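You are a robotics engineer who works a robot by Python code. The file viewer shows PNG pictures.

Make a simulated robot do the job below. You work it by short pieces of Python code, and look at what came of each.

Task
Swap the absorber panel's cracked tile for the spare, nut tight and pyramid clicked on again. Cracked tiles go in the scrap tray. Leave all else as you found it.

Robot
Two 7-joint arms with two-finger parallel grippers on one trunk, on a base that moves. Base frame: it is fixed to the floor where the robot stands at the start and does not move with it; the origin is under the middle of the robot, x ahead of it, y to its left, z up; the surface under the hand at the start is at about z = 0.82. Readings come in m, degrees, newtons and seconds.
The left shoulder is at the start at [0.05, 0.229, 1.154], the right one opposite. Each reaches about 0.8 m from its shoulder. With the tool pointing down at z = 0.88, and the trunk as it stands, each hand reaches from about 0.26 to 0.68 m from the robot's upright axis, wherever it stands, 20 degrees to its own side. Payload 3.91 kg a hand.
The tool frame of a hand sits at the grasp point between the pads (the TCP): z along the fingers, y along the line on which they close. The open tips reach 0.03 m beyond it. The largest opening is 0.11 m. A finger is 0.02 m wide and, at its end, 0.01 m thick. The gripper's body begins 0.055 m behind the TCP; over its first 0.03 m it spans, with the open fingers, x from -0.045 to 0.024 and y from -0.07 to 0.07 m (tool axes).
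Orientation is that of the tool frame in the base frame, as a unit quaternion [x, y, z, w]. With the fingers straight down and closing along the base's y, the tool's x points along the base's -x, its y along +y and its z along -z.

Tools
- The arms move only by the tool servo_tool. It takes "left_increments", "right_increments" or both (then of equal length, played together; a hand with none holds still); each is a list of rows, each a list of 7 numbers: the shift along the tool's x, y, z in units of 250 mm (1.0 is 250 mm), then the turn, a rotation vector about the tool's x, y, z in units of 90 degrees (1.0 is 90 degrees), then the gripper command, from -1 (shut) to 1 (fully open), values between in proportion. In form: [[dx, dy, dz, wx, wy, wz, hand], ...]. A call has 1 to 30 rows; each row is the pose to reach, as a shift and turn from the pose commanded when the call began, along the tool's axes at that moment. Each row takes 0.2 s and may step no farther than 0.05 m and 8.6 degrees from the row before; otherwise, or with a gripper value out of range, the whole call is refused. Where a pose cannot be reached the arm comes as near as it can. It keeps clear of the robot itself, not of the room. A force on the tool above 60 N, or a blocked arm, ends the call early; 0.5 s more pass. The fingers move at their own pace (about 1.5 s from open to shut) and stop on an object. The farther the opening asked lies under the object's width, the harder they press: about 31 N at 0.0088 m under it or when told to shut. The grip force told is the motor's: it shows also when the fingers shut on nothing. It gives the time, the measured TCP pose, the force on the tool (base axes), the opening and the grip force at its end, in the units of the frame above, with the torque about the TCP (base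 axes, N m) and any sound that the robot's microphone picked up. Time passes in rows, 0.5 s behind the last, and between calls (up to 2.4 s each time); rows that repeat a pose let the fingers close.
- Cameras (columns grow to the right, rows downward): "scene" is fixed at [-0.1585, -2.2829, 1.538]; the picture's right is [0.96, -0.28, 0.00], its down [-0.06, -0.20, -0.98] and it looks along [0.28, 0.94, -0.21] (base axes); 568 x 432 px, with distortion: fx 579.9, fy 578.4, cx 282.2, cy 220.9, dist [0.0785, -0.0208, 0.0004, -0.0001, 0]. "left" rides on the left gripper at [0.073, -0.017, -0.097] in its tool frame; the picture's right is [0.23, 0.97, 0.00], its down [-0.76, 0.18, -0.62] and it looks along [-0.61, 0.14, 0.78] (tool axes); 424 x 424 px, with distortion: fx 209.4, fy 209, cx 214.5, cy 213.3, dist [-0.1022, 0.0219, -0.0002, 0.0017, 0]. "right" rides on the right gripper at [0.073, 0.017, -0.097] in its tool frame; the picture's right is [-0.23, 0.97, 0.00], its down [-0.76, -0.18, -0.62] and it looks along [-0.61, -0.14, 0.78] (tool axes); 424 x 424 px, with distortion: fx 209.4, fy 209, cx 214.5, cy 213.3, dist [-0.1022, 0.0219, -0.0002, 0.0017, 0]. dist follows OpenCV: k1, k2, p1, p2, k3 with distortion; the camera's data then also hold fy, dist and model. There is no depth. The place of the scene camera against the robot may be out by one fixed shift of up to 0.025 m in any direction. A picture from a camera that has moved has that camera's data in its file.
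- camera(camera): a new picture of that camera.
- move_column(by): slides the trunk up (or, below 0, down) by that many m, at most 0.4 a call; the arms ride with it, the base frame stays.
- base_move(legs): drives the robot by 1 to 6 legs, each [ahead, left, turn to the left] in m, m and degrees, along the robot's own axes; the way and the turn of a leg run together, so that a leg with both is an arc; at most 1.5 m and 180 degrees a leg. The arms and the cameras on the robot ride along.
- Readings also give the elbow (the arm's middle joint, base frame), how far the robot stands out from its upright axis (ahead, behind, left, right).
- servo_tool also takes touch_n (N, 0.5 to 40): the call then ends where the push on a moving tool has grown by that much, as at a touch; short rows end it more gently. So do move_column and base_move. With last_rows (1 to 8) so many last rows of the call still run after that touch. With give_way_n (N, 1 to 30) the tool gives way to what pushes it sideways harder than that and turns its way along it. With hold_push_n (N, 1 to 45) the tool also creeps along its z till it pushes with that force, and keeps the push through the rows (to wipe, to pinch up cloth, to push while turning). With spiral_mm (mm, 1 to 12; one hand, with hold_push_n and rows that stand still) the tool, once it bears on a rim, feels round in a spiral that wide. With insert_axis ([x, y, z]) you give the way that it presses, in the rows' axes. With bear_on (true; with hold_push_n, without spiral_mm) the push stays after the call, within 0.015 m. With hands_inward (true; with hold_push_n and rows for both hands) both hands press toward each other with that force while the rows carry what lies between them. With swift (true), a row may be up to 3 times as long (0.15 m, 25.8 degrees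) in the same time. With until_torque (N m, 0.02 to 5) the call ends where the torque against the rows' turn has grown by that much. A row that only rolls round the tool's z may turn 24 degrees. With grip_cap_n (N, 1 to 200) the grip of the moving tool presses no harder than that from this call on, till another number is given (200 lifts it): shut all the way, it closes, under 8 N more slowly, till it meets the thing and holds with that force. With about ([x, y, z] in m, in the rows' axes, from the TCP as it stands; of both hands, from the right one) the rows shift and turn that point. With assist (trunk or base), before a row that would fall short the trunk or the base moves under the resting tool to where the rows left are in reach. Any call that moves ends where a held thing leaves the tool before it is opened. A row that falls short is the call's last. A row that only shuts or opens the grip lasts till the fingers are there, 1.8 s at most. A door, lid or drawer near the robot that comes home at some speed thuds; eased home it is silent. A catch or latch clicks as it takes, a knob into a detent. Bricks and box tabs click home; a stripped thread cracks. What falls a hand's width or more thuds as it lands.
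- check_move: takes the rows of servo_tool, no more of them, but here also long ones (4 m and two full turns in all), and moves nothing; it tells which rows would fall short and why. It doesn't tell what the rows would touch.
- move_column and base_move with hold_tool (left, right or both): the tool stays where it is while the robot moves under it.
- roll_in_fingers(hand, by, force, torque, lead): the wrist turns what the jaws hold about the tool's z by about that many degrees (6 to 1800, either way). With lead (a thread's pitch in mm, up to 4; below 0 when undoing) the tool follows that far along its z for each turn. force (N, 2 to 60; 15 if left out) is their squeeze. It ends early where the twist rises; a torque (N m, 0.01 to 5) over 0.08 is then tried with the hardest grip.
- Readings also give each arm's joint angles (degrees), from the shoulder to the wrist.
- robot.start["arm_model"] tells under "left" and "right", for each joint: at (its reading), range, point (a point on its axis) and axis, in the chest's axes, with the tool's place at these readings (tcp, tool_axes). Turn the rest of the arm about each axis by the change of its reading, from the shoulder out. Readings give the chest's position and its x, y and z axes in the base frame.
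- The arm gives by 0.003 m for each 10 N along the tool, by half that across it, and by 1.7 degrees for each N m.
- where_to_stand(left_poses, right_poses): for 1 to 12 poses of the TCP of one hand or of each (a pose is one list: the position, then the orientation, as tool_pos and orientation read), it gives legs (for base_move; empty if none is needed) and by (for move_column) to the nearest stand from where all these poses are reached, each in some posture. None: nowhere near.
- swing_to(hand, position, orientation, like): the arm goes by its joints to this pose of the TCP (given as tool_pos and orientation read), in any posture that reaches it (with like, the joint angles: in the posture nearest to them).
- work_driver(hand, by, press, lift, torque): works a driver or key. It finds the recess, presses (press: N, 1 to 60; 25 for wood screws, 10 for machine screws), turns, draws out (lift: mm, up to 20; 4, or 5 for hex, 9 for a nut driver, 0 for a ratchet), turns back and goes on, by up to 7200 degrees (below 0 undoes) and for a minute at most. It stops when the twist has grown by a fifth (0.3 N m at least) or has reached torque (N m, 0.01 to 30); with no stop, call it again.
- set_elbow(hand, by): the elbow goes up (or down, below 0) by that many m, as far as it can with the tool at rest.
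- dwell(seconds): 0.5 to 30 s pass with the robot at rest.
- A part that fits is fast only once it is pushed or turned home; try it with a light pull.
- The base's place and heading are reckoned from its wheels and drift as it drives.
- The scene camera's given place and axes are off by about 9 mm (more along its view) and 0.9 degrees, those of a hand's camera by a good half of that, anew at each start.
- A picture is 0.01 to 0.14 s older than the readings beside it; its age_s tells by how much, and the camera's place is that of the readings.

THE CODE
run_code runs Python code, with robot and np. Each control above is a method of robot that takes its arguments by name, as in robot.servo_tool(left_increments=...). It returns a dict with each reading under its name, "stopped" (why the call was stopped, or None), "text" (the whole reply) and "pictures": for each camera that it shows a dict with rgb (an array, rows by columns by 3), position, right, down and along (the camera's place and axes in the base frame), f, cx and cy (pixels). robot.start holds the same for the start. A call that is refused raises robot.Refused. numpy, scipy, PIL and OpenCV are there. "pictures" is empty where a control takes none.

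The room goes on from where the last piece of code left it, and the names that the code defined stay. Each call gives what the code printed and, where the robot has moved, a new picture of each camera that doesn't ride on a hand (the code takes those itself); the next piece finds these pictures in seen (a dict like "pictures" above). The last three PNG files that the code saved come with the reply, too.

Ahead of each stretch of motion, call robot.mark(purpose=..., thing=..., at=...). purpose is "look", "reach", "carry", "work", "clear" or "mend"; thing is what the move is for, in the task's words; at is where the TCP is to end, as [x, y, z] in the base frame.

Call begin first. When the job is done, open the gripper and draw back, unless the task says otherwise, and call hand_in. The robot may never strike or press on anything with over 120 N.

Request:
begin()

```text
The code runs in /workdir/runs/start0.
clock: 0.0
left_tool_pos: [0.3759, 0.4157, 1.1028]
left_orientation: [0.0, 1.0, 0.0, 0.0]
left_force: [0.4, -0.7, 0.0]
left_torque: [0.02, -0.01, -0.03]
left_opening: 0.1098
left_finger_force: 0.1
left_joint angles: [-7.8, 115.7, 15.4, 105.8, 116.2, -89.2, 20.9]
left_elbow: [0.0884, 0.5085, 1.2898]
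right_tool_pos: [0.441, -0.0298, 1.0685]
right_orientation: [0.0, 1.0, 0.0, 0.001]
right_force: [0.1, -0.2, -0.3]
right_torque: [0.01, 0.02, 0.04]
right_opening: 0.11
right_finger_force: 0.1
right_joint angles: [92.1, 17.1, -73.6, 92.4, -87.3, 106.9, -104.1]
right_elbow: [0.3515, -0.3011, 1.1699]
trunk travel left (down, up): [-0.374, 0.129]
robot x, y, heading: [0.0022, 0.0006, 0.2]
stands out: [0.486, 0.295, 0.576, 0.365]
chest position: [0.0002, -0.0008, 1.1527]
chest axes: [[1.0, 0.0, 0.0], [0.0, 1.0, 0.0], [0.0, 0.0, 1.0]]
at 0 s; pictures: scene
```

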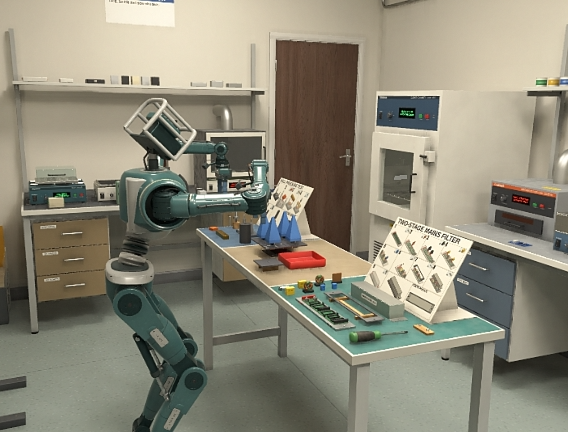

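```python
from PIL import Image
import cv2, json
def save(p,name,scale=2,crop=None):
    im=p['rgb'] if isinstance(p,dict) else p
    if crop: im=im[crop[1]:crop[3],crop[0]:crop[2]]
    Image.fromarray(im).resize((int(im.shape[1]*scale),int(im.shape[0]*scale)),Image.LANCZOS).save(name)
print({k:v for k,v in robot.start.items() if k not in('pictures','text')})
S=robot.camera(camera='scene'); L=robot.camera(camera='left'); R=robot.camera(camera='right')
print(L['text'])
S0=S['pictures']['scene'];L0=L['pictures']['left'];R0=R['pictures']['right']
print({k:v for k,v in L0.items() if k!='rgb'})
save(S0,'s.png',6,(190,160,370,290));save(L0,'l.png',2.5);save(R0,'r.png',2.5)
```

```text
{'stopped': None, 'clock': 0.0, 'left_tool_pos': [0.3759, 0.4157, 1.1028], 'left_orientation': [0.0, 1.0, 0.0, 0.0], 'left_force': [0.4, -0.7, 0.0], 'left_torque': [0.02, -0.01, -0.03], 'left_opening': 0.1098, 'left_finger_force': 0.1, 'left_joint angles': [-7.8, 115.7, 15.4, 105.8, 116.2, -89.2, 20.9], 'left_elbow': [0.0884, 0.5085, 1.2898], 'right_tool_pos': [0.441, -0.0298, 1.0685], 'right_orientation': [0.0, 1.0, 0.0, 0.001], 'right_force': [0.1, -0.2, -0.3], 'right_torque': [0.01, 0.02, 0.04], 'right_opening': 0.11, 'right_finger_force': 0.1, 'right_joint angles': [92.1, 17.1, -73.6, 92.4, -87.3, 106.9, -104.1], 'right_elbow': [0.3515, -0.3011, 1.1699], 'trunk travel left (down, up)': [-0.374, 0.129], 'robot x, y, heading': [0.0022, 0.0006, 0.2], 'stands out': [0.486, 0.295, 0.576, 0.365], 'chest position': [0.0002, -0.0008, 1.1527], 'chest axes': [[1.0, 0.0, 0.0], [0.0, 1.0, 0.0], [0.0, 0.0, 1.0]], 'arm_model': {'left': {'at': [-7.84, 115.65, 15.45, 105.81, 116.21, -89.16, 20.92], 'range': [[-66.0, 170.0], [-23.0, 147.0], [-147.0, 147.0], [2.0, 144.0], [-164.0, 164.0], [-115.0, 115.0], [-172.0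, 172.0]], 'point': [[0.05, 0.1646, 0.0], [0.05, 0.229, 0.0], [0.0555, 0.3128, 0.0399], [0.0881, 0.5061, 0.1351], [0.1842, 0.4886, 0.1425], [0.3748, 0.4159, 0.1396], [0.3748, 0.4159, 0.0846]], 'axis': [[0.0, -1.0, 0.0], [0.9907, 0.0, -0.1364], [-0.059, -0.9014, -0.4289], [0.1454, 0.4173, -0.8971], [-0.9341, 0.3566, 0.0144], [-0.3566, -0.9342, -0.0001], [-0.0002, 0.0, 1.0]], 'slides': [False, False, False, False, False, False, False], 'tcp': [0.3749, 0.4159, -0.0504], 'tool_axes': [[-1.0, -0.0005, -0.0002], [-0.0005, 1.0, 0.0], [0.0002, 0.0, -1.0]]}, 'right': {'at': [92.06, 17.09, -73.64, 92.35, -87.25, 106.86, -104.05], 'range': [[-66.0, 170.0], [-23.0, 147.0], [-147.0, 147.0], [2.0, 144.0], [-164.0, 164.0], [-115.0, 115.0], [-172.0, 172.0]], 'point': [[0.05, -0.1646, 0.0], [0.05, -0.229, 0.0], [0.1388, -0.2563, 0.0032], [0.3516, -0.3018, 0.0165], [0.3932, -0.2178, 0.0452], [0.4406, -0.0284, 0.1044], [0.4406, -0.0284, 0.0494]], 'axis': [[0.0, -1.0, 0.0], [0.0359, 0.0, -0.9994], [0.9552, -0.2939, 0.0343], [-0.1172, -0.2692, 0.9559], [0.2323, 0.9284, 0.2899], [-0.9701, 0.2429, -0.0004], [0.0003, -0.0002, -1.0]], 'slides': [False, False, False, False, False, False, False], 'tcp': [0.4406, -0.0284, -0.0856], 'tool_axes': [[-1.0, 0.0001, -0.0003], [0.0001, 1.0, -0.0002], [0.0003, -0.0002, -1.0]]}}}
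taken
{'position': array([0.3012, 0.398 , 1.2004]), 'right': array([-2.290e-01,  9.734e-01,  5.000e-04]), 'down': array([0.7608, 0.1786, 0.624 ]), 'along': array([ 0.6073,  0.1433, -0.7814]), 'f': 209.4, 'cx': 214.5, 'cy': 213.3, 'fy': 209.0, 'dist': array([-0.1022,  0.0219, -0.0002,  0.0017,  0.    ]), 'model': 'radial', 'age_s': 0.099}
at 0 s; pictures: s.png, l.png, r.png
```

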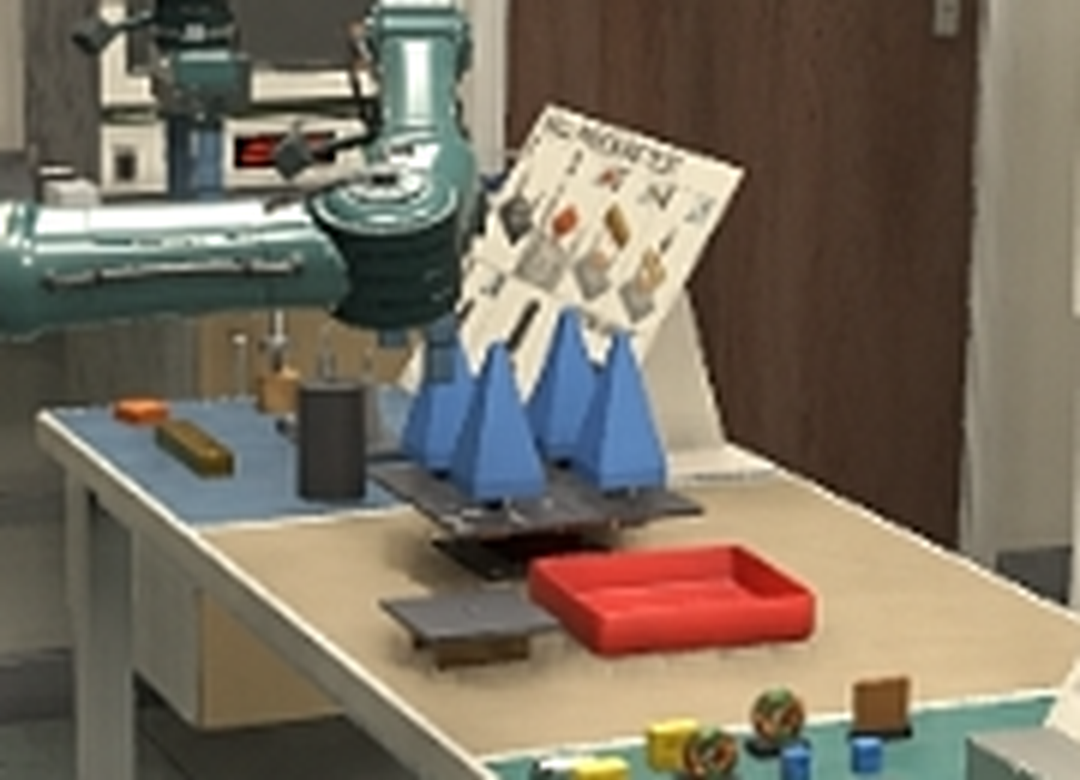

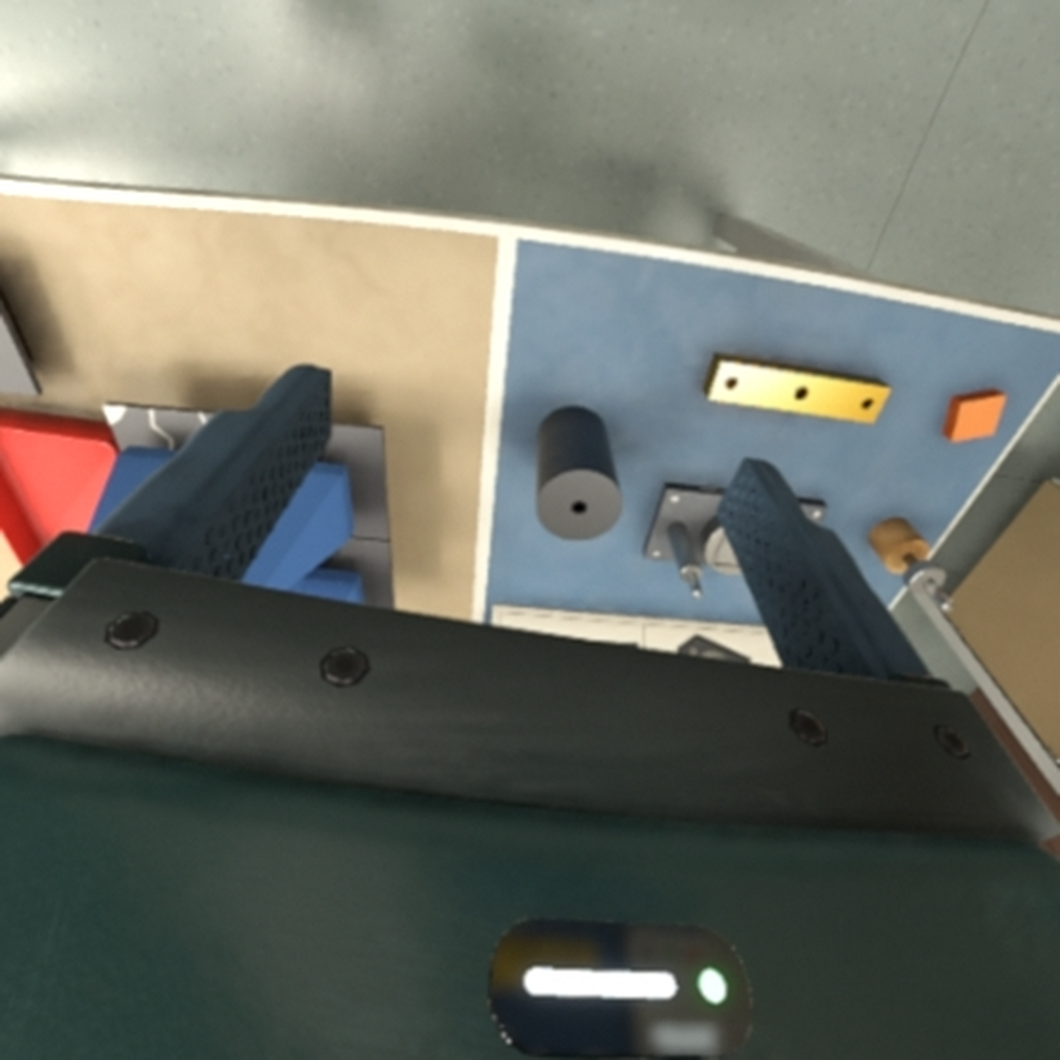

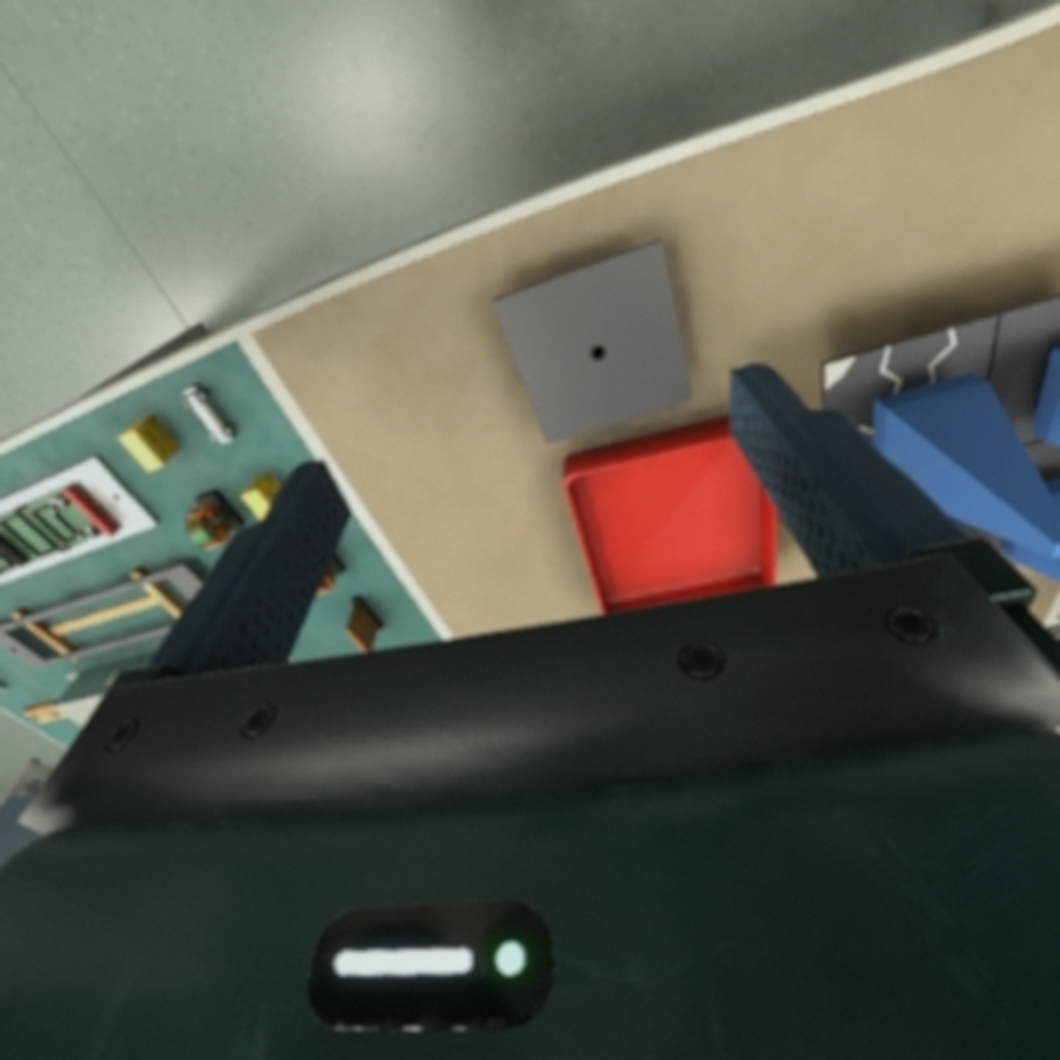

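```python
from scipy.spatial.transform import Rotation as Rot, Slerp
def K(p): return np.array([[p['f'],0,p['cx']],[0,p.get('fy',p['f']),p['cy']],[0,0,1.]])
def Rc(p): return np.array([p['right'],p['down'],p['along']]).T
def ray(p,u,v):
    n=cv2.undistortPointsIter(np.array([[[u,v]]],float),K(p),np.array(p['dist'],float),None,None,(3,50,1e-9))[0,0]
    d=Rc(p)@np.array([n[0],n[1],1]); return np.array(p['position']),d/np.linalg.norm(d)
def onz(p,u,v,z):
    o,d=ray(p,u,v); return o+d*(z-o[2])/d[2]
def proj(p,X):
    X=np.atleast_2d(np.array(X,float)); c=(X-p['position'])@np.linalg.inv(Rc(p)).T
    return cv2.projectPoints(c,np.zeros(3),np.zeros(3),K(p),np.array(p['dist'],float))[0][:,0]
def tri(*obs):
    A=np.zeros((3,3));b=np.zeros(3);rs=[]
    for p,u,v in obs:
        o,d=ray(p,u,v);M=np.eye(3)-np.outer(d,d);A+=M;b+=M@o;rs.append((o,M))
    X=np.linalg.solve(A,b); return X,[round(float(np.linalg.norm(M@(X-o))),4) for o,M in rs]
np.set_printoptions(precision=4,suppress=True)
f=lambda a:(a+0.5)/2.5-0.5
print('cracked corner',tri((L0,f(104),f(405)),(R0,f(823),f(362))))
print('spare corner',tri((L0,f(40),f(393)),(R0,f(692),f(397))))
for z in (0.82,0.85,0.86):
    print(z,[onz(R0,f(u),f(v),z) for u,v in [(494,301),(661,241),(692,397),(548,442),(598,352)]])
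    print('  panel',[onz(L0,f(u),f(v),z) for u,v in [(104,405),(384,427),(390,541)]],[onz(R0,f(u),f(v),z) for u,v in [(823,362),(999,315)]])
def ortho(p,z,x0,x1,y0,y1,res=0.0005):
    xs=np.arange(x1,x0,-res);ys=np.arange(y1,y0,-res)
    X,Y=np.meshgrid(xs,ys,indexing='ij');P=np.stack([X.ravel(),Y.ravel(),np.full(X.size,z)],1)
    uv=proj(p,P).reshape(len(xs),len(ys),2).astype(np.float32)
    return cv2.remap(p['rgb'],uv[...,0],uv[...,1],cv2.INTER_CUBIC)
save(S0,'s.png',12,(240,200,330,280));save(L0,'l.png',6,(0,120,180,260));save(R0,'r.png',7,(290,100,424,250))
```

```text
cracked corner (array([0.5105, 0.1286, 0.8708]), [0.0021, 0.0021])
spare corner (array([0.5285, 0.0556, 0.8446]), [0.001, 0.001])
0.82 [array([ 0.4456, -0.0576,  0.82  ]), array([0.4339, 0.0489, 0.82  ]), array([0.5397, 0.0606, 0.82  ]), array([ 0.5522, -0.0462,  0.82  ]), array([0.4933, 0.0009, 0.82  ])]
  panel [array([0.5457, 0.0864, 0.82  ]), array([0.5172, 0.3218, 0.82  ]), array([0.637 , 0.3339, 0.82  ])] [array([0.5326, 0.1521, 0.82  ]), array([0.5222, 0.2718, 0.82  ])]
0.85 [array([ 0.4388, -0.0536,  0.85  ]), array([0.4281, 0.0436, 0.85  ]), array([0.5247, 0.0543, 0.85  ]), array([ 0.5361, -0.0432,  0.85  ]), array([ 0.4824, -0.0002,  0.85  ])]
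  panel [array([0.5264, 0.111 , 0.85  ]), array([0.5001, 0.3278, 0.85  ]), array([0.6105, 0.339 , 0.85  ])] [array([0.5182, 0.1378, 0.85  ]), array([0.5087, 0.2472, 0.85  ])]
0.86 [array([ 0.4365, -0.0523,  0.86  ]), array([0.4262, 0.0419, 0.86  ]), array([0.5197, 0.0522, 0.86  ]), array([ 0.5308, -0.0422,  0.86  ]), array([ 0.4787, -0.0006,  0.86  ])]
  panel [array([0.52  , 0.1192, 0.86  ]), array([0.4944, 0.3298, 0.86  ]), array([0.6017, 0.3407, 0.86  ])] [array([0.5134, 0.1331, 0.86  ]), array([0.5042, 0.2389, 0.86  ])]
at 0 s; pictures: s.png, l.png, r.png
```

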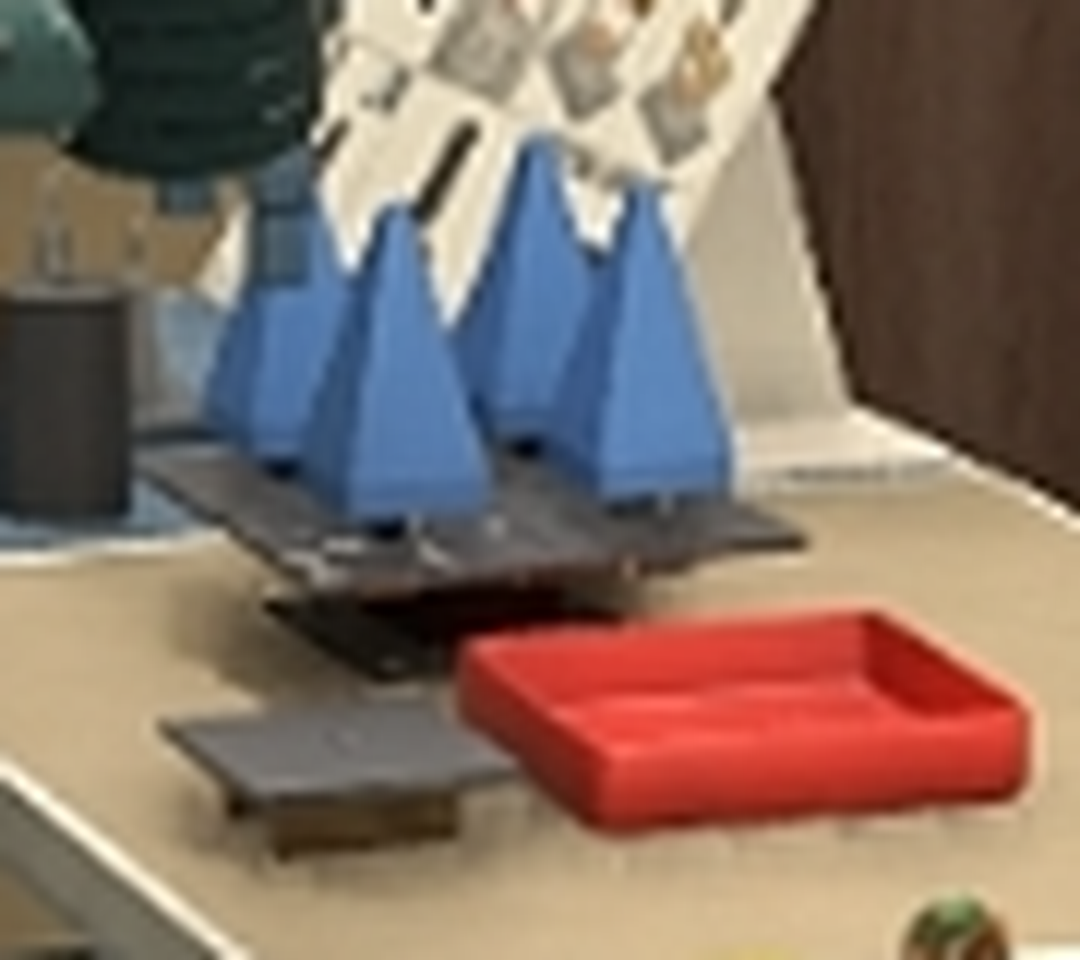

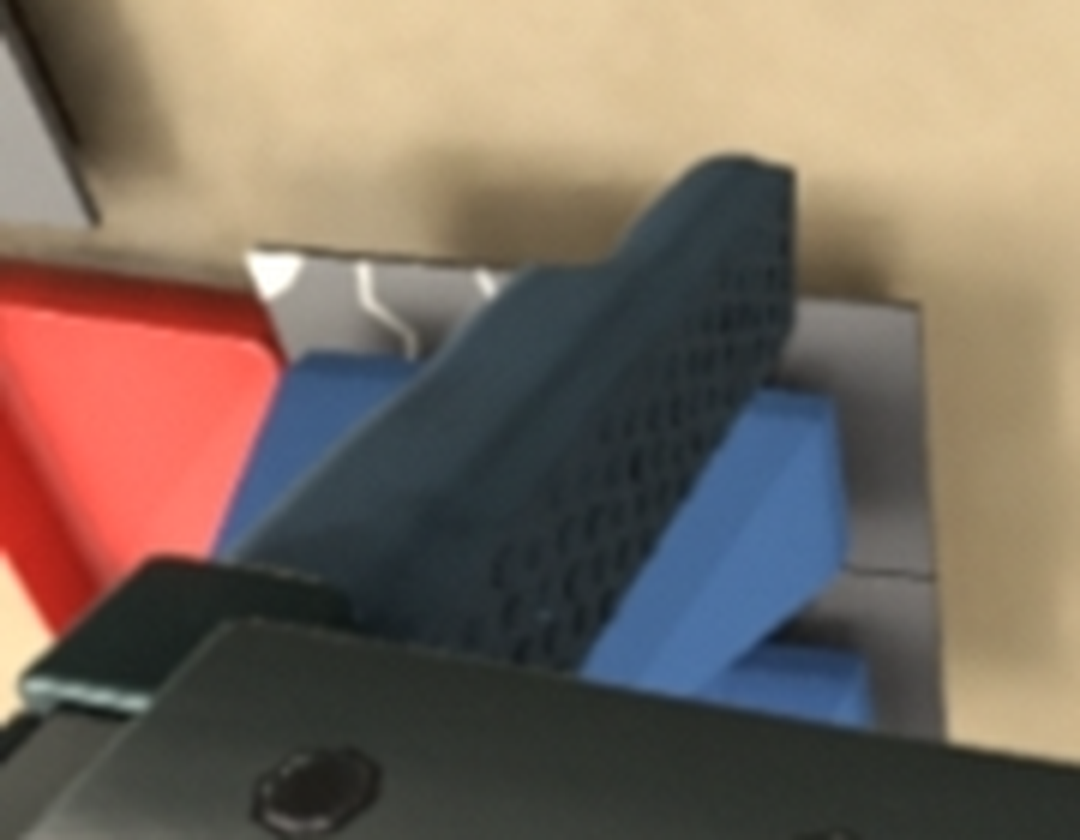

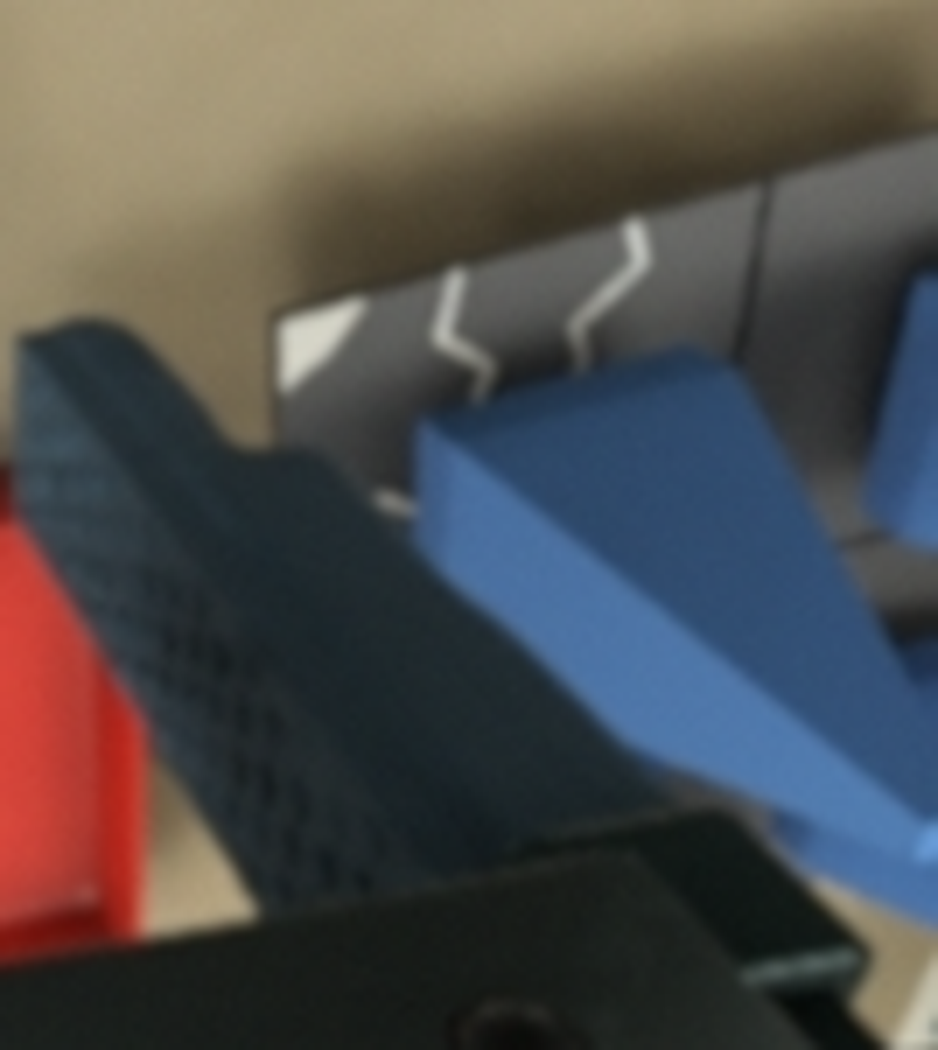

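```python
def shot(cam,n=6):
    ps=[robot.camera(camera=cam)['pictures'][cam] for i in range(n)]
    p=dict(ps[-1]); p['rgb']=np.clip(np.mean([q['rgb'].astype(float) for q in ps],0)+.5,0,255).astype(np.uint8); return p
from PIL import ImageDraw
def zoom(p,name,crop,scale,pts=None,gamma=1.0,grid=10,lines=None):
    im=p['rgb'][crop[1]:crop[3],crop[0]:crop[2]]
    im=(255*(im/255.)**gamma).astype(np.uint8)
    I=Image.fromarray(im).resize((int(im.shape[1]*scale),int(im.shape[0]*scale)),Image.BICUBIC);d=ImageDraw.Draw(I)
    g=lambda u,v:((u-crop[0]+.5)*scale,(v-crop[1]+.5)*scale)
    if grid:
        for u in range((crop[0]//grid+1)*grid,crop[2],grid):
            x=g(u,0)[0];d.line([(x,0),(x,8)],fill='yellow');d.text((x+2,8),str(u),fill='yellow')
        for v in range((crop[1]//grid+1)*grid,crop[3],grid):
            y=g(0,v)[1];d.line([(0,y),(8,y)],fill='yellow');d.text((10,y-4),str(v),fill='yellow')
    if pts is not None:
        for u,v in proj(p,pts):
            x,y=g(u,v);d.ellipse([x-2,y-2,x+2,y+2],fill='lime')
    if lines is not None:
        for ln in lines:
            ln=np.array(ln,float);P=np.concatenate([np.linspace(a,b,8) for a,b in zip(ln[:-1],ln[1:])])
            d.line([g(u,v) for u,v in proj(p,P)],fill='lime')
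    I.save(name)
S0=shot('scene',8);L0=shot('left');R0=shot('right')
zoom(S0,'s.png',(190,200,340,300),7,gamma=0.7)
zoom(S0,'s2.png',(245,225,315,280),16,gamma=0.55)
zoom(S0,'s3.png',(190,130,290,235),10,gamma=0.6)
```

```text
at 0 s; pictures: s.png, s2.png, s3.png
```

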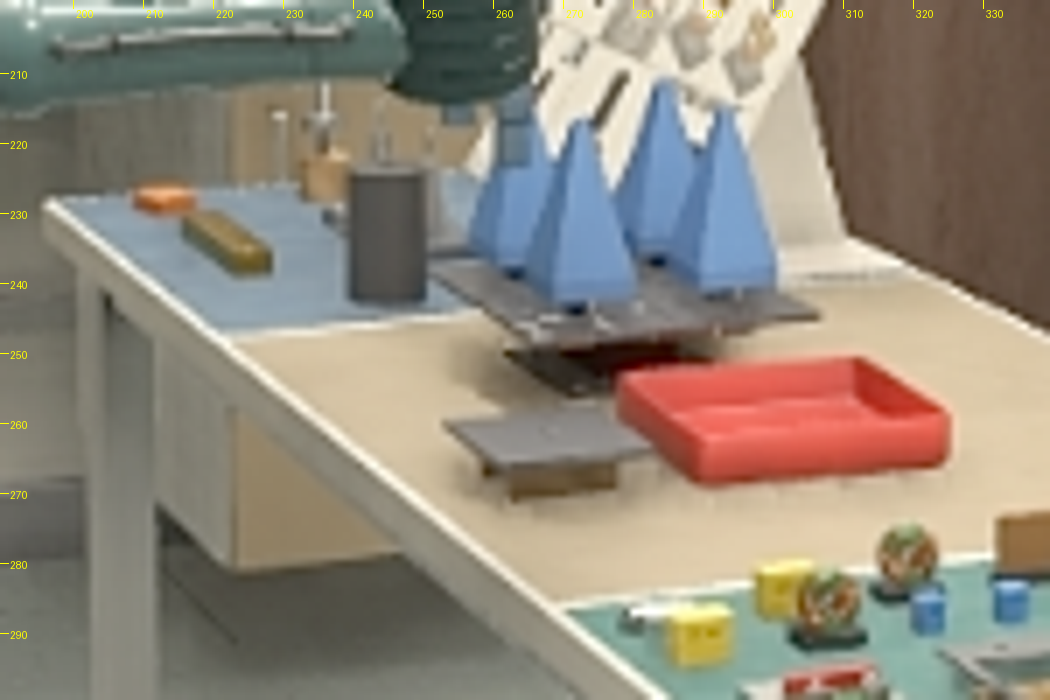

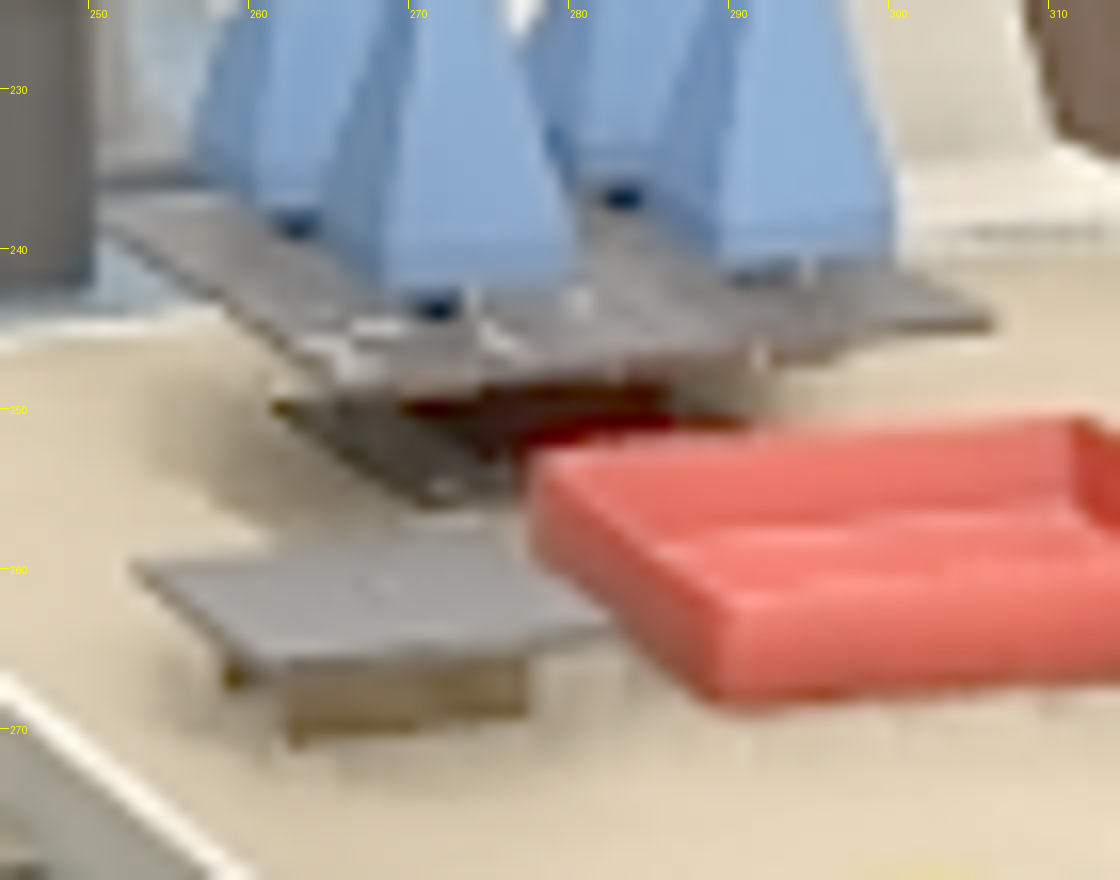

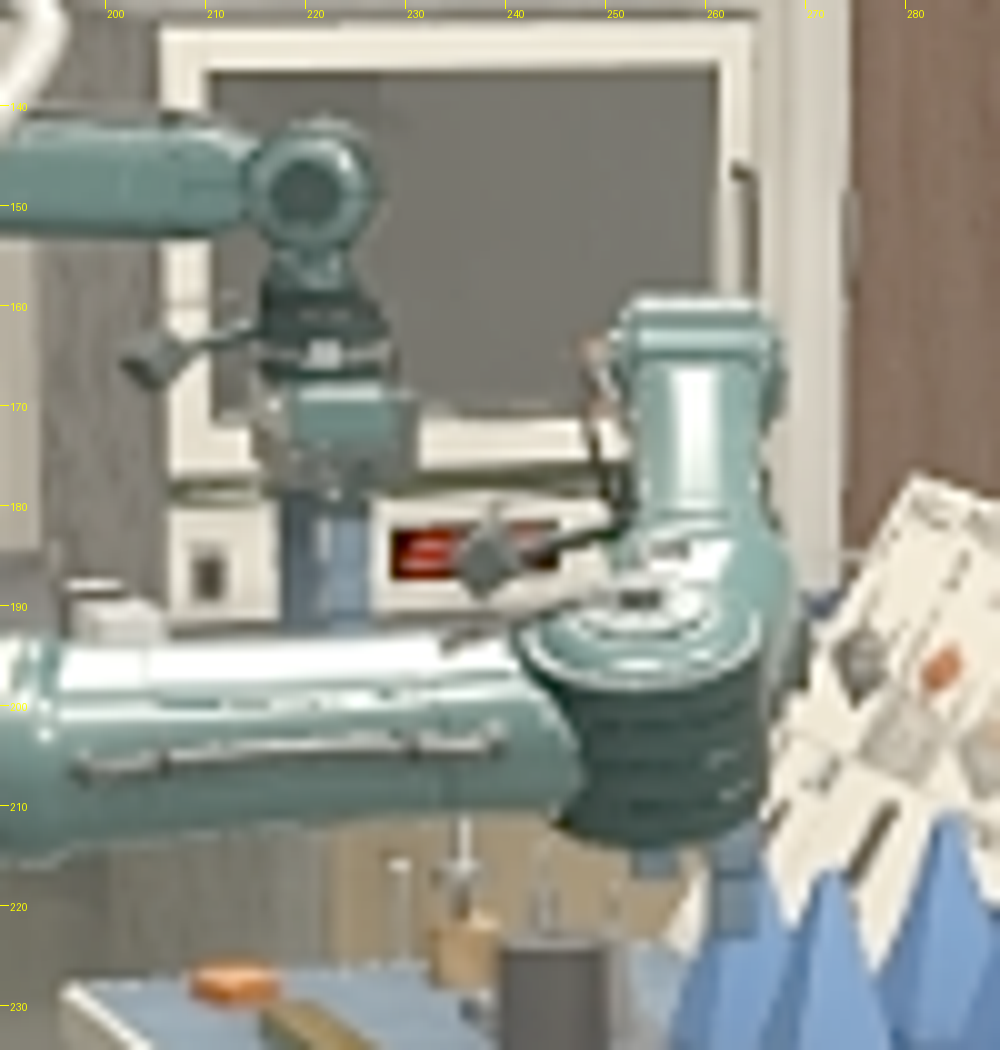

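```python
sp=[onz(R0,f(u),f(v),0.843) for u,v in [(494,301),(661,241),(692,397),(548,442)]]
print(sp,[np.linalg.norm(sp[i]-sp[i-1]) for i in range(4)])
print(proj(S0,sp))
pc=[onz(L0,f(u),f(v),0.877) for u,v in [(104,405),(384,427),(390,541)]]
print(pc,np.linalg.norm(pc[0]-pc[1]),np.linalg.norm(pc[2]-pc[1]),proj(S0,pc))
pr=[onz(R0,f(u),f(v),0.875) for u,v in [(823,362),(999,315)]];print(pr,np.linalg.norm(pr[0]-pr[1]))
for z in(0.81,0.82):
    j=[onz(L0,f(509),f(231),z),onz(R0,f(243),f(327),z)];print(j,proj(S0,j))
print('edge',[onz(L0,f(u),f(v),.82) for u,v in[(0,177),(300,200),(509,223),(1000,305)]],[onz(R0,f(u),f(v),.82) for u,v in[(240,318),(600,175),(1050,10)]])
print('tray',[onz(R0,f(u),f(v),.845) for u,v in[(563,474),(608,612),(775,570),(775,500)]])
```

```text
[array([ 0.4404, -0.0546,  0.843 ]), array([0.4295, 0.0449, 0.843 ]), array([0.5282, 0.0557, 0.843 ]), array([ 0.5399, -0.0439,  0.843 ])] [np.float64(0.10003998570185393), np.float64(0.10004523477021804), np.float64(0.0993532974299802), np.float64(0.10034619048936502)]
[[268.7919 267.9199]
 [260.2907 261.7114]
 [281.6436 259.2565]
 [290.9828 265.2822]]
[array([0.509 , 0.1331, 0.877 ]), array([0.4848, 0.3332, 0.877 ]), array([0.5867, 0.3435, 0.877 ])] 0.20159596789757062 0.10243707647094027 [[272.6336 247.7056]
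 [256.5392 237.8359]
 [276.4794 235.9306]]
[array([0.5062, 0.1259, 0.875 ]), array([0.4975, 0.2266, 0.875 ])] 0.1010548132398355
[array([0.3564, 0.3918, 0.81  ]), array([ 0.4204, -0.2306,  0.81  ])] [[227.8965 250.3133]
 [275.7485 289.2232]]
[array([0.355 , 0.3919, 0.82  ]), array([ 0.4189, -0.2244,  0.82  ])] [[227.562  248.3273]
 [274.9341 286.2922]]
edge [array([0.3867, 0.0574, 0.82  ]), array([0.3642, 0.2563, 0.82  ]), array([0.3503, 0.3909, 0.82  ]), array([0.3089, 0.7493, 0.82  ])] [array([ 0.4131, -0.2233,  0.82  ]), array([0.3918, 0.019 , 0.82  ]), array([0.3668, 0.2512, 0.82  ])]
tray [array([ 0.5666, -0.0388,  0.845 ]), array([ 0.7173, -0.0282,  0.845 ]), array([0.7   , 0.1173, 0.845 ]), array([0.625 , 0.1134, 0.845 ])]
at 0 s; pictures: none, as the robot has not moved
```

```python
def state():
    return robot.camera(camera='scene')
st=robot.start
def pose(r,h): return np.array(r[h+'_tool_pos']),Rot.from_quat(r[h+'_orientation'])
def intool(p,r,h):
    P,Q=pose(r,h);q=dict(p);q['position']=Q.inv().apply(p['position']-P)
    for k in('right','down','along'): q[k]=Q.inv().apply(p[k])
    return q
Lt=intool(L0,st,'left');Rt=intool(R0,st,'right')
print([(k,Lt[k],Rt[k]) for k in('position','right','down','along')])
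print([onz(Lt,f(u),f(v),-0.055) for u,v in[(97,560),(950,690),(60,535),(10,585),(131,629),(344,665),(808,727),(951,740)]])
print([onz(Rt,f(u),f(v),-0.055) for u,v in[(950,555),(115,685),(990,540),(911,624),(701,662),(259,720),(121,735)]])
print('tips',[onz(Lt,f(u),f(v),0.03) for u,v in[(330,371),(300,366),(745,459),(765,461)]],[onz(Rt,f(u),f(v),0.03) for u,v in[(731,371),(760,366),(325,463),(302,464)]])
print(L.keys())
zoom(L0,'l.png',(0,100,424,424),2.5,gamma=0.5,grid=20);zoom(R0,'r.png',(0,100,424,424),2.5,gamma=0.5,grid=20)
```

```text
[('position', array([ 0.0747, -0.0177, -0.0976]), array([ 0.0735,  0.0181, -0.0963])), ('right', array([ 0.229 ,  0.9734, -0.0005]), array([-0.2278,  0.9737, -0.0005])), ('down', array([-0.7608,  0.1786, -0.624 ]), array([-0.7618, -0.1786, -0.6226])), ('along', array([-0.6073,  0.1433,  0.7814]), array([-0.6062, -0.1413,  0.7825]))]
[array([ 0.026 , -0.0593, -0.055 ]), array([ 0.0265,  0.0571, -0.055 ]), array([ 0.029 , -0.0628, -0.055 ]), array([ 0.0183, -0.0729, -0.055 ]), array([ 0.0137, -0.0584, -0.055 ]), array([ 0.0138, -0.0299, -0.055 ]), array([ 0.0136,  0.0402, -0.055 ]), array([ 0.0139,  0.0688, -0.055 ])]
[array([ 0.0281,  0.0545, -0.055 ]), array([ 0.0281, -0.0555, -0.055 ]), array([ 0.0293,  0.0587, -0.055 ]), array([ 0.0169,  0.0526, -0.055 ]), array([ 0.0163,  0.0263, -0.055 ]), array([ 0.0162, -0.0381, -0.055 ]), array([ 0.016 , -0.0655, -0.055 ])]
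tips [array([ 0.0154, -0.058 ,  0.03  ]), array([ 0.0151, -0.0657,  0.03  ]), array([0.0156, 0.0569, 0.03  ]), array([0.0164, 0.0629, 0.03  ])] [array([0.0156, 0.0547, 0.03  ]), array([0.0154, 0.062 , 0.03  ]), array([ 0.0144, -0.0574,  0.03  ]), array([ 0.0158, -0.0641,  0.03  ])]
dict_keys(['stopped', 'text', 'taken', 'pictures'])
at 0 s; pictures: l.png, r.png
```

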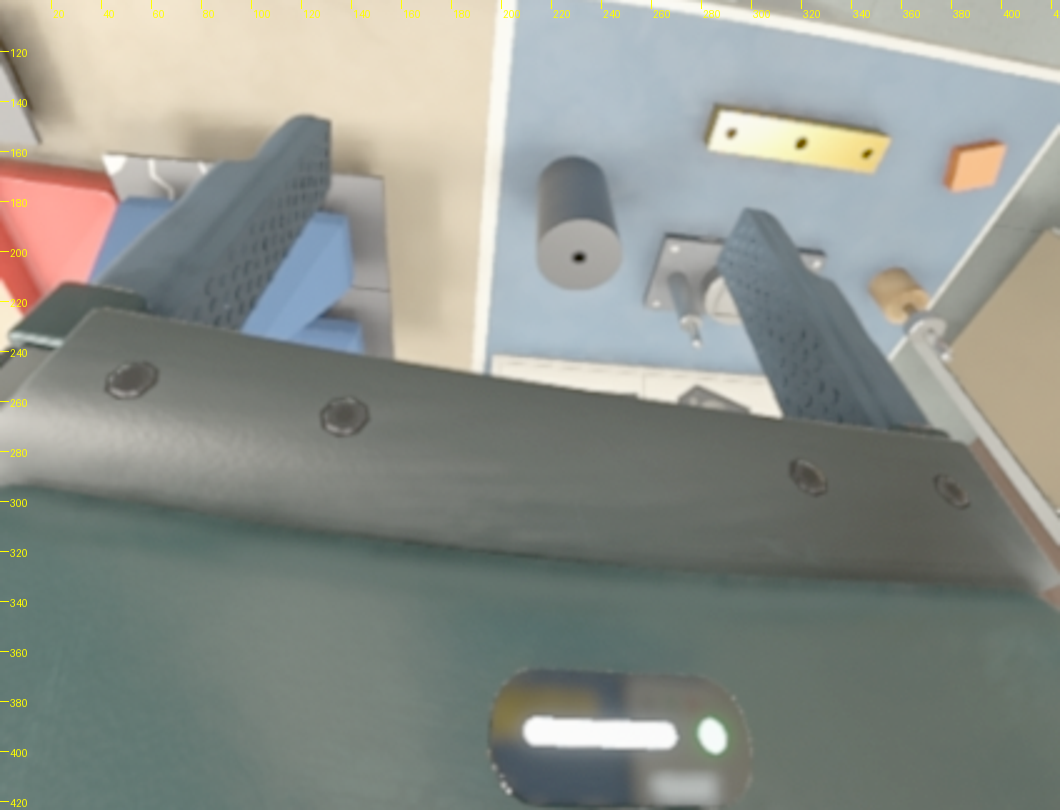

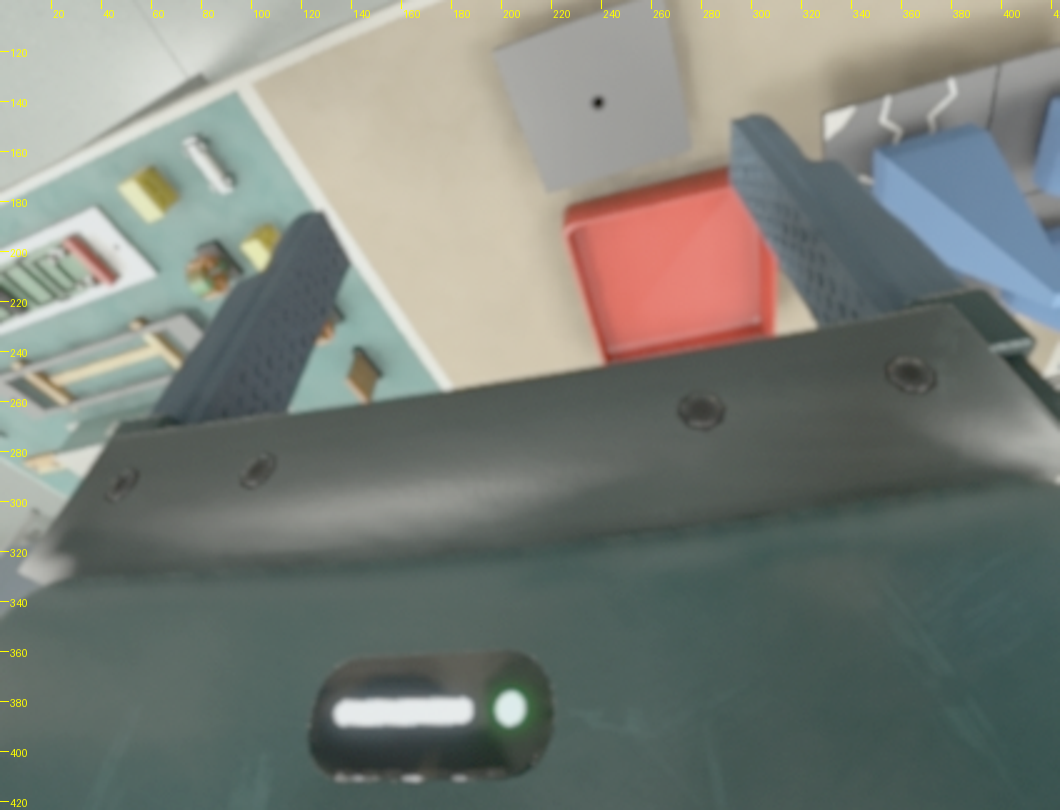

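```python
CMD={h:list(pose(robot.start,h)) for h in('left','right')}
GR={'left':1.0,'right':1.0}
def g_of(w): return float(np.clip(w/0.055-1,-1,1))
def orient(yaw,down,roll=0):
    # fingers point along heading yaw, 'down' degrees below level; roll 0: closing level, camera under/behind
    return Rot.from_euler('z',yaw,degrees=True)*Rot.from_euler('y',90+down,degrees=True)*Rot.from_euler('z',roll,degrees=True)
def row(h,P,Q,g):
    P0,Q0=CMD[h]
    return [*map(float,Q0.inv().apply(np.array(P)-P0)/0.25),*map(float,(Q0.inv()*Q).as_rotvec()/(np.pi/2)),float(g)]
def chk(h,wps):
    r=robot.check_move(**{h+'_increments':[row(h,w[0],w[1],GR[h]) for w in wps]});print(r['text']);return r
print(orient(0,90).as_quat())
print('LEFT');chk('left',[((0.45,0.175,0.93),orient(6,25)),((0.54,0.183,0.90),orient(6,25)),((0.54,0.183,0.94),orient(6,25)),((0.42,0.32,0.88),orient(6,35)),((0.42,0.32,0.845),orient(6,35)),((0.38,0.30,0.9),orient(6,35)),((0.5535,0.184,0.98),orient(6,90)),((0.5535,0.184,0.905),orient(6,90)),((0.5535,0.184,0.905),orient(126,90)),((0.5535,0.184,0.905),orient(6,90)),((0.5535,0.184,0.905),orient(-54,90))])
for roll in(90,-90):
    print('RIGHT',roll,orient(6,10,roll).as_matrix())
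    chk('right',[((0.42,0.1,0.95),orient(6,45,roll/2)),((0.44,0.175,0.885),orient(6,10,roll)),((0.49,0.18,0.875),orient(6,10,roll)),((0.49,0.18,0.93),orient(6,10,roll)),((0.58,0.04,0.90),orient(6,20,roll)),((0.58,0.04,0.86),orient(6,45,roll)),((0.485,0.0,0.93),orient(6,90,0)),((0.485,0.0,0.875),orient(6,90,0)),((0.5535,0.184,0.95),orient(6,90)),((0.5535,0.184,0.90),orient(6,90))])
```

```text
[0. 1. 0. 0.]
LEFT
left hand would fall short: row 1, 2, 3, 7, 8, 9, 10, 11 (row 1: joint 1, 2 at its end (1 is at the shoulder); short by 0.02 m and 4.0 degrees; another posture of the arm reaches the last pose; with assist the robot looks for a place from which the rows are in reach)
RIGHT 90 [[-0.1045  0.1727  0.9794]
 [ 0.9945  0.0182  0.1029]
 [-0.      0.9848 -0.1736]]
right hand would fall short: row 2, 3, 4, 9, 10 (row 2: joint 2, 5 at its end (1 is at the shoulder); short by 0.012 m and 6.0 degrees; no clear posture reaches the last pose from here; it does with the base 0.071 m ahead and 0.071 to the left; it does with the tool turned by [23.0, -19.0, 0.0] degrees about the base axes; with assist the robot looks for a place from which the rows are in reach)
RIGHT -90 [[ 0.1045 -0.1727  0.9794]
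 [-0.9945 -0.0182  0.1029]
 [-0.     -0.9848 -0.1736]]
right hand would fall short: row 2, 3, 4, 9, 10 (row 2: joint 2, 5 at its end (1 is at the shoulder); short by 0.014 m and 7.0 degrees; no clear posture reaches the last pose from here; it does with the base 0.071 m ahead and 0.071 to the left; it does with the tool turned by [23.0, -19.0, 0.0] degrees about the base axes; with assist the robot looks for a place from which the rows are in reach)
at 0 s; pictures: scene
```

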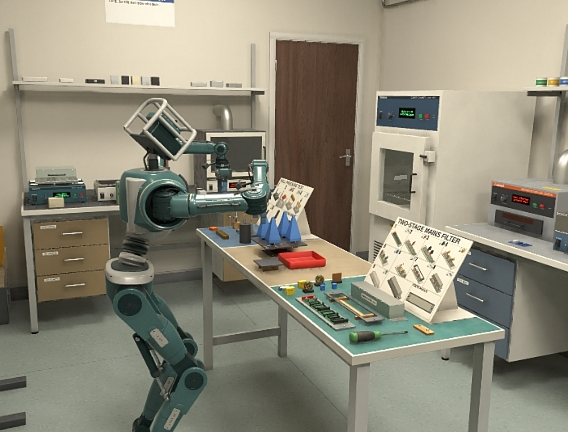

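```python
from scipy.optimize import least_squares
AM=robot.start['arm_model']
def rodr(a,t):
    k=np.array([[0,-a[2],a[1]],[a[2],0,-a[0]],[-a[1],a[0],0]]);return np.eye(3)+np.sin(t)*k+(1-np.cos(t))*k@k
AMn={h:dict(at=np.array(m['at']),pt=np.array(m['point']),ax=np.array([np.array(a)/np.linalg.norm(a) for a in m['axis']]),tcp=np.array(m['tcp']),T=np.array(m['tool_axes']).T,rg=np.array(m['range'])) for h,m in AM.items()}
def fk(h,q):
    m=AMn[h];R=np.eye(3);t=np.zeros(3);pts=[]
    for i in range(7):
        pts.append(R@m['pt'][i]+t)
        Ri=rodr(m['ax'][i],np.radians(q[i]-m['at'][i]));t=t+R@(m['pt'][i]-Ri@m['pt'][i]);R=R@Ri
    return R@m['tcp']+t,R@m['T'],np.array(pts)
def ik(h,P,Q,stand,q0,w=1e-4):
    B=Rot.from_euler('z',stand[3],degrees=True);Pc=B.inv().apply(np.array(P)-stand[:3]);Qc=(B.inv()*Q).as_matrix();m=AMn[h]
    def res(q):
        p,R,_=fk(h,q);return np.concatenate([(p-Pc)*10,(R-Qc).ravel(),w*(q-q0)])
    s=least_squares(res,np.clip(q0,m['rg'][:,0]+3.1,m['rg'][:,1]-3.1),bounds=(m['rg'][:,0]+3,m['rg'][:,1]-3),x_scale=30,max_nfev=60)
    p,R,pts=fk(h,s.x);return s.x,np.linalg.norm(s.fun[:12]),B.apply(pts)+stand[:3]
def seq(h,wps,stand,q=None,P0=None,n=5):
    q=np.array(robot.start[h+'_joint angles']) if q is None else np.array(q)
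    B=Rot.from_euler('z',stand[3],degrees=True);p,R,_=fk(h,q);P0=B.apply(p)+stand[:3];Q0=B*Rot.from_matrix(R)
    for P,Q in wps:
        sl=Slerp([0,1],Rot.concatenate([Q0,Q]));em=0
        for t in np.linspace(0,1,n+1)[1:]:
            q,e,pts=ik(h,P0+(np.array(P)-P0)*t,sl(t),stand,q);em=max(e,em)
        P0,Q0=np.array(P),Q;print(np.round(P,3),np.round(q).astype(int),'err %.3f %.3f'%(e,em),'elbow',pts[3].round(2))
    return q
LW=[((0.45,0.175,0.93),orient(6,30)),((0.54,0.183,0.90),orient(6,30)),((0.42,0.32,0.845),orient(6,30)),((0.5535,0.184,0.98),orient(6,90)),((0.5535,0.184,0.905),orient(6,90))]
RW=[((0.44,0.175,0.885),orient(6,10,-90)),((0.49,0.18,0.875),orient(6,10,-90)),((0.58,0.04,0.86),orient(6,45,-90)),((0.485,0.0,0.875),orient(6,90,0)),((0.5535,0.184,0.90),orient(6,90))]
for stand in([0,0.16,1.153,6],[-0.03,0.16,1.08,6]):
    stand=np.array(stand);print(stand);seq('left',LW,stand);seq('right',RW,stand)
pl=lambda W:[[*map(float,P),*map(float,Q.as_quat())] for P,Q in W]
print(robot.where_to_stand(left_poses=pl(LW),right_poses=pl(RW))['text'])
```

```text
[0.    0.16  1.153 6.   ]
[0.45  0.175 0.93 ] [-63 144  49 131  25 -39 118] err 1.284 1.284 elbow [0.24 0.59 1.26]
[0.54  0.183 0.9  ] [-63 144  45 120  23 -28 117] err 1.589 1.589 elbow [0.24 0.59 1.26]
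[0.42  0.32  0.845] [-63 144  27 132   5 -45 135] err 0.845 1.396 elbow [0.24 0.59 1.25]
[0.554 0.184 0.98 ] [-63 144  59 107 103 -33  65] err 1.441 1.441 elbow [0.24 0.59 1.26]
[0.554 0.184 0.905] [-63 144  50 110  99 -25  67] err 1.680 1.680 elbow [0.24 0.59 1.26]
[0.44  0.175 0.885] [  95   -8 -144  113 -161  105 -119] err 0.073 0.073 elbow [0.37 0.03 1.16]
[0.49  0.18  0.875] [  95   -7 -144  104 -161   95 -122] err 0.125 0.125 elbow [0.37 0.02 1.16]
[0.58 0.04 0.86] [ 106   26 -144  102 -151   44 -152] err 0.000 0.117 elbow [ 0.36 -0.16  1.22]
[0.485 0.    0.875] [ 106   39 -128   99  -81   61 -126] err 0.000 0.000 elbow [ 0.34 -0.22  1.21]
[0.554 0.184 0.9  ] [  98    6 -118   62  -70   70 -129] err 0.000 0.000 elbow [ 0.38 -0.04  1.18]
[-0.03  0.16  1.08  6.  ]
[0.45  0.175 0.93 ] [-63 144  58 128  33 -44 110] err 1.077 1.077 elbow [0.21 0.59 1.19]
[0.54  0.183 0.9  ] [-63 144  53 116  30 -30 108] err 1.382 1.382 elbow [0.21 0.59 1.19]
[0.42  0.32  0.845] [-63 144  37 131  15 -54 126] err 0.505 1.163 elbow [0.21 0.59 1.18]
[0.554 0.184 0.98 ] [-63 144  66 102 106 -39  61] err 1.446 1.446 elbow [0.21 0.58 1.19]
[0.554 0.184 0.905] [-63 144  57 105 103 -31  63] err 1.588 1.588 elbow [0.21 0.59 1.19]
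[0.44  0.175 0.885] [ 107   -2 -140  119 -161   98 -123] err 0.000 0.000 elbow [ 0.34 -0.01  1.16]
[0.49  0.18  0.875] [ 108   -4 -144  110 -161   88 -122] err 0.008 0.008 elbow [ 0.34 -0.    1.16]
[0.58 0.04 0.86] [ 116   26 -144  100 -135   38 -164] err 0.000 0.006 elbow [ 0.32 -0.16  1.19]
[0.485 0.    0.875] [ 116   35 -131   94  -68   65 -134] err 0.000 0.000 elbow [ 0.3  -0.2   1.18]
[0.554 0.184 0.9  ] [ 105    2 -122   52  -58   77 -138] err 0.000 0.000 elbow [ 0.34 -0.02  1.15]
legs: [[0.075, 0.075, 0.0]]
by: 0.0
at 0 s; pictures: scene
```

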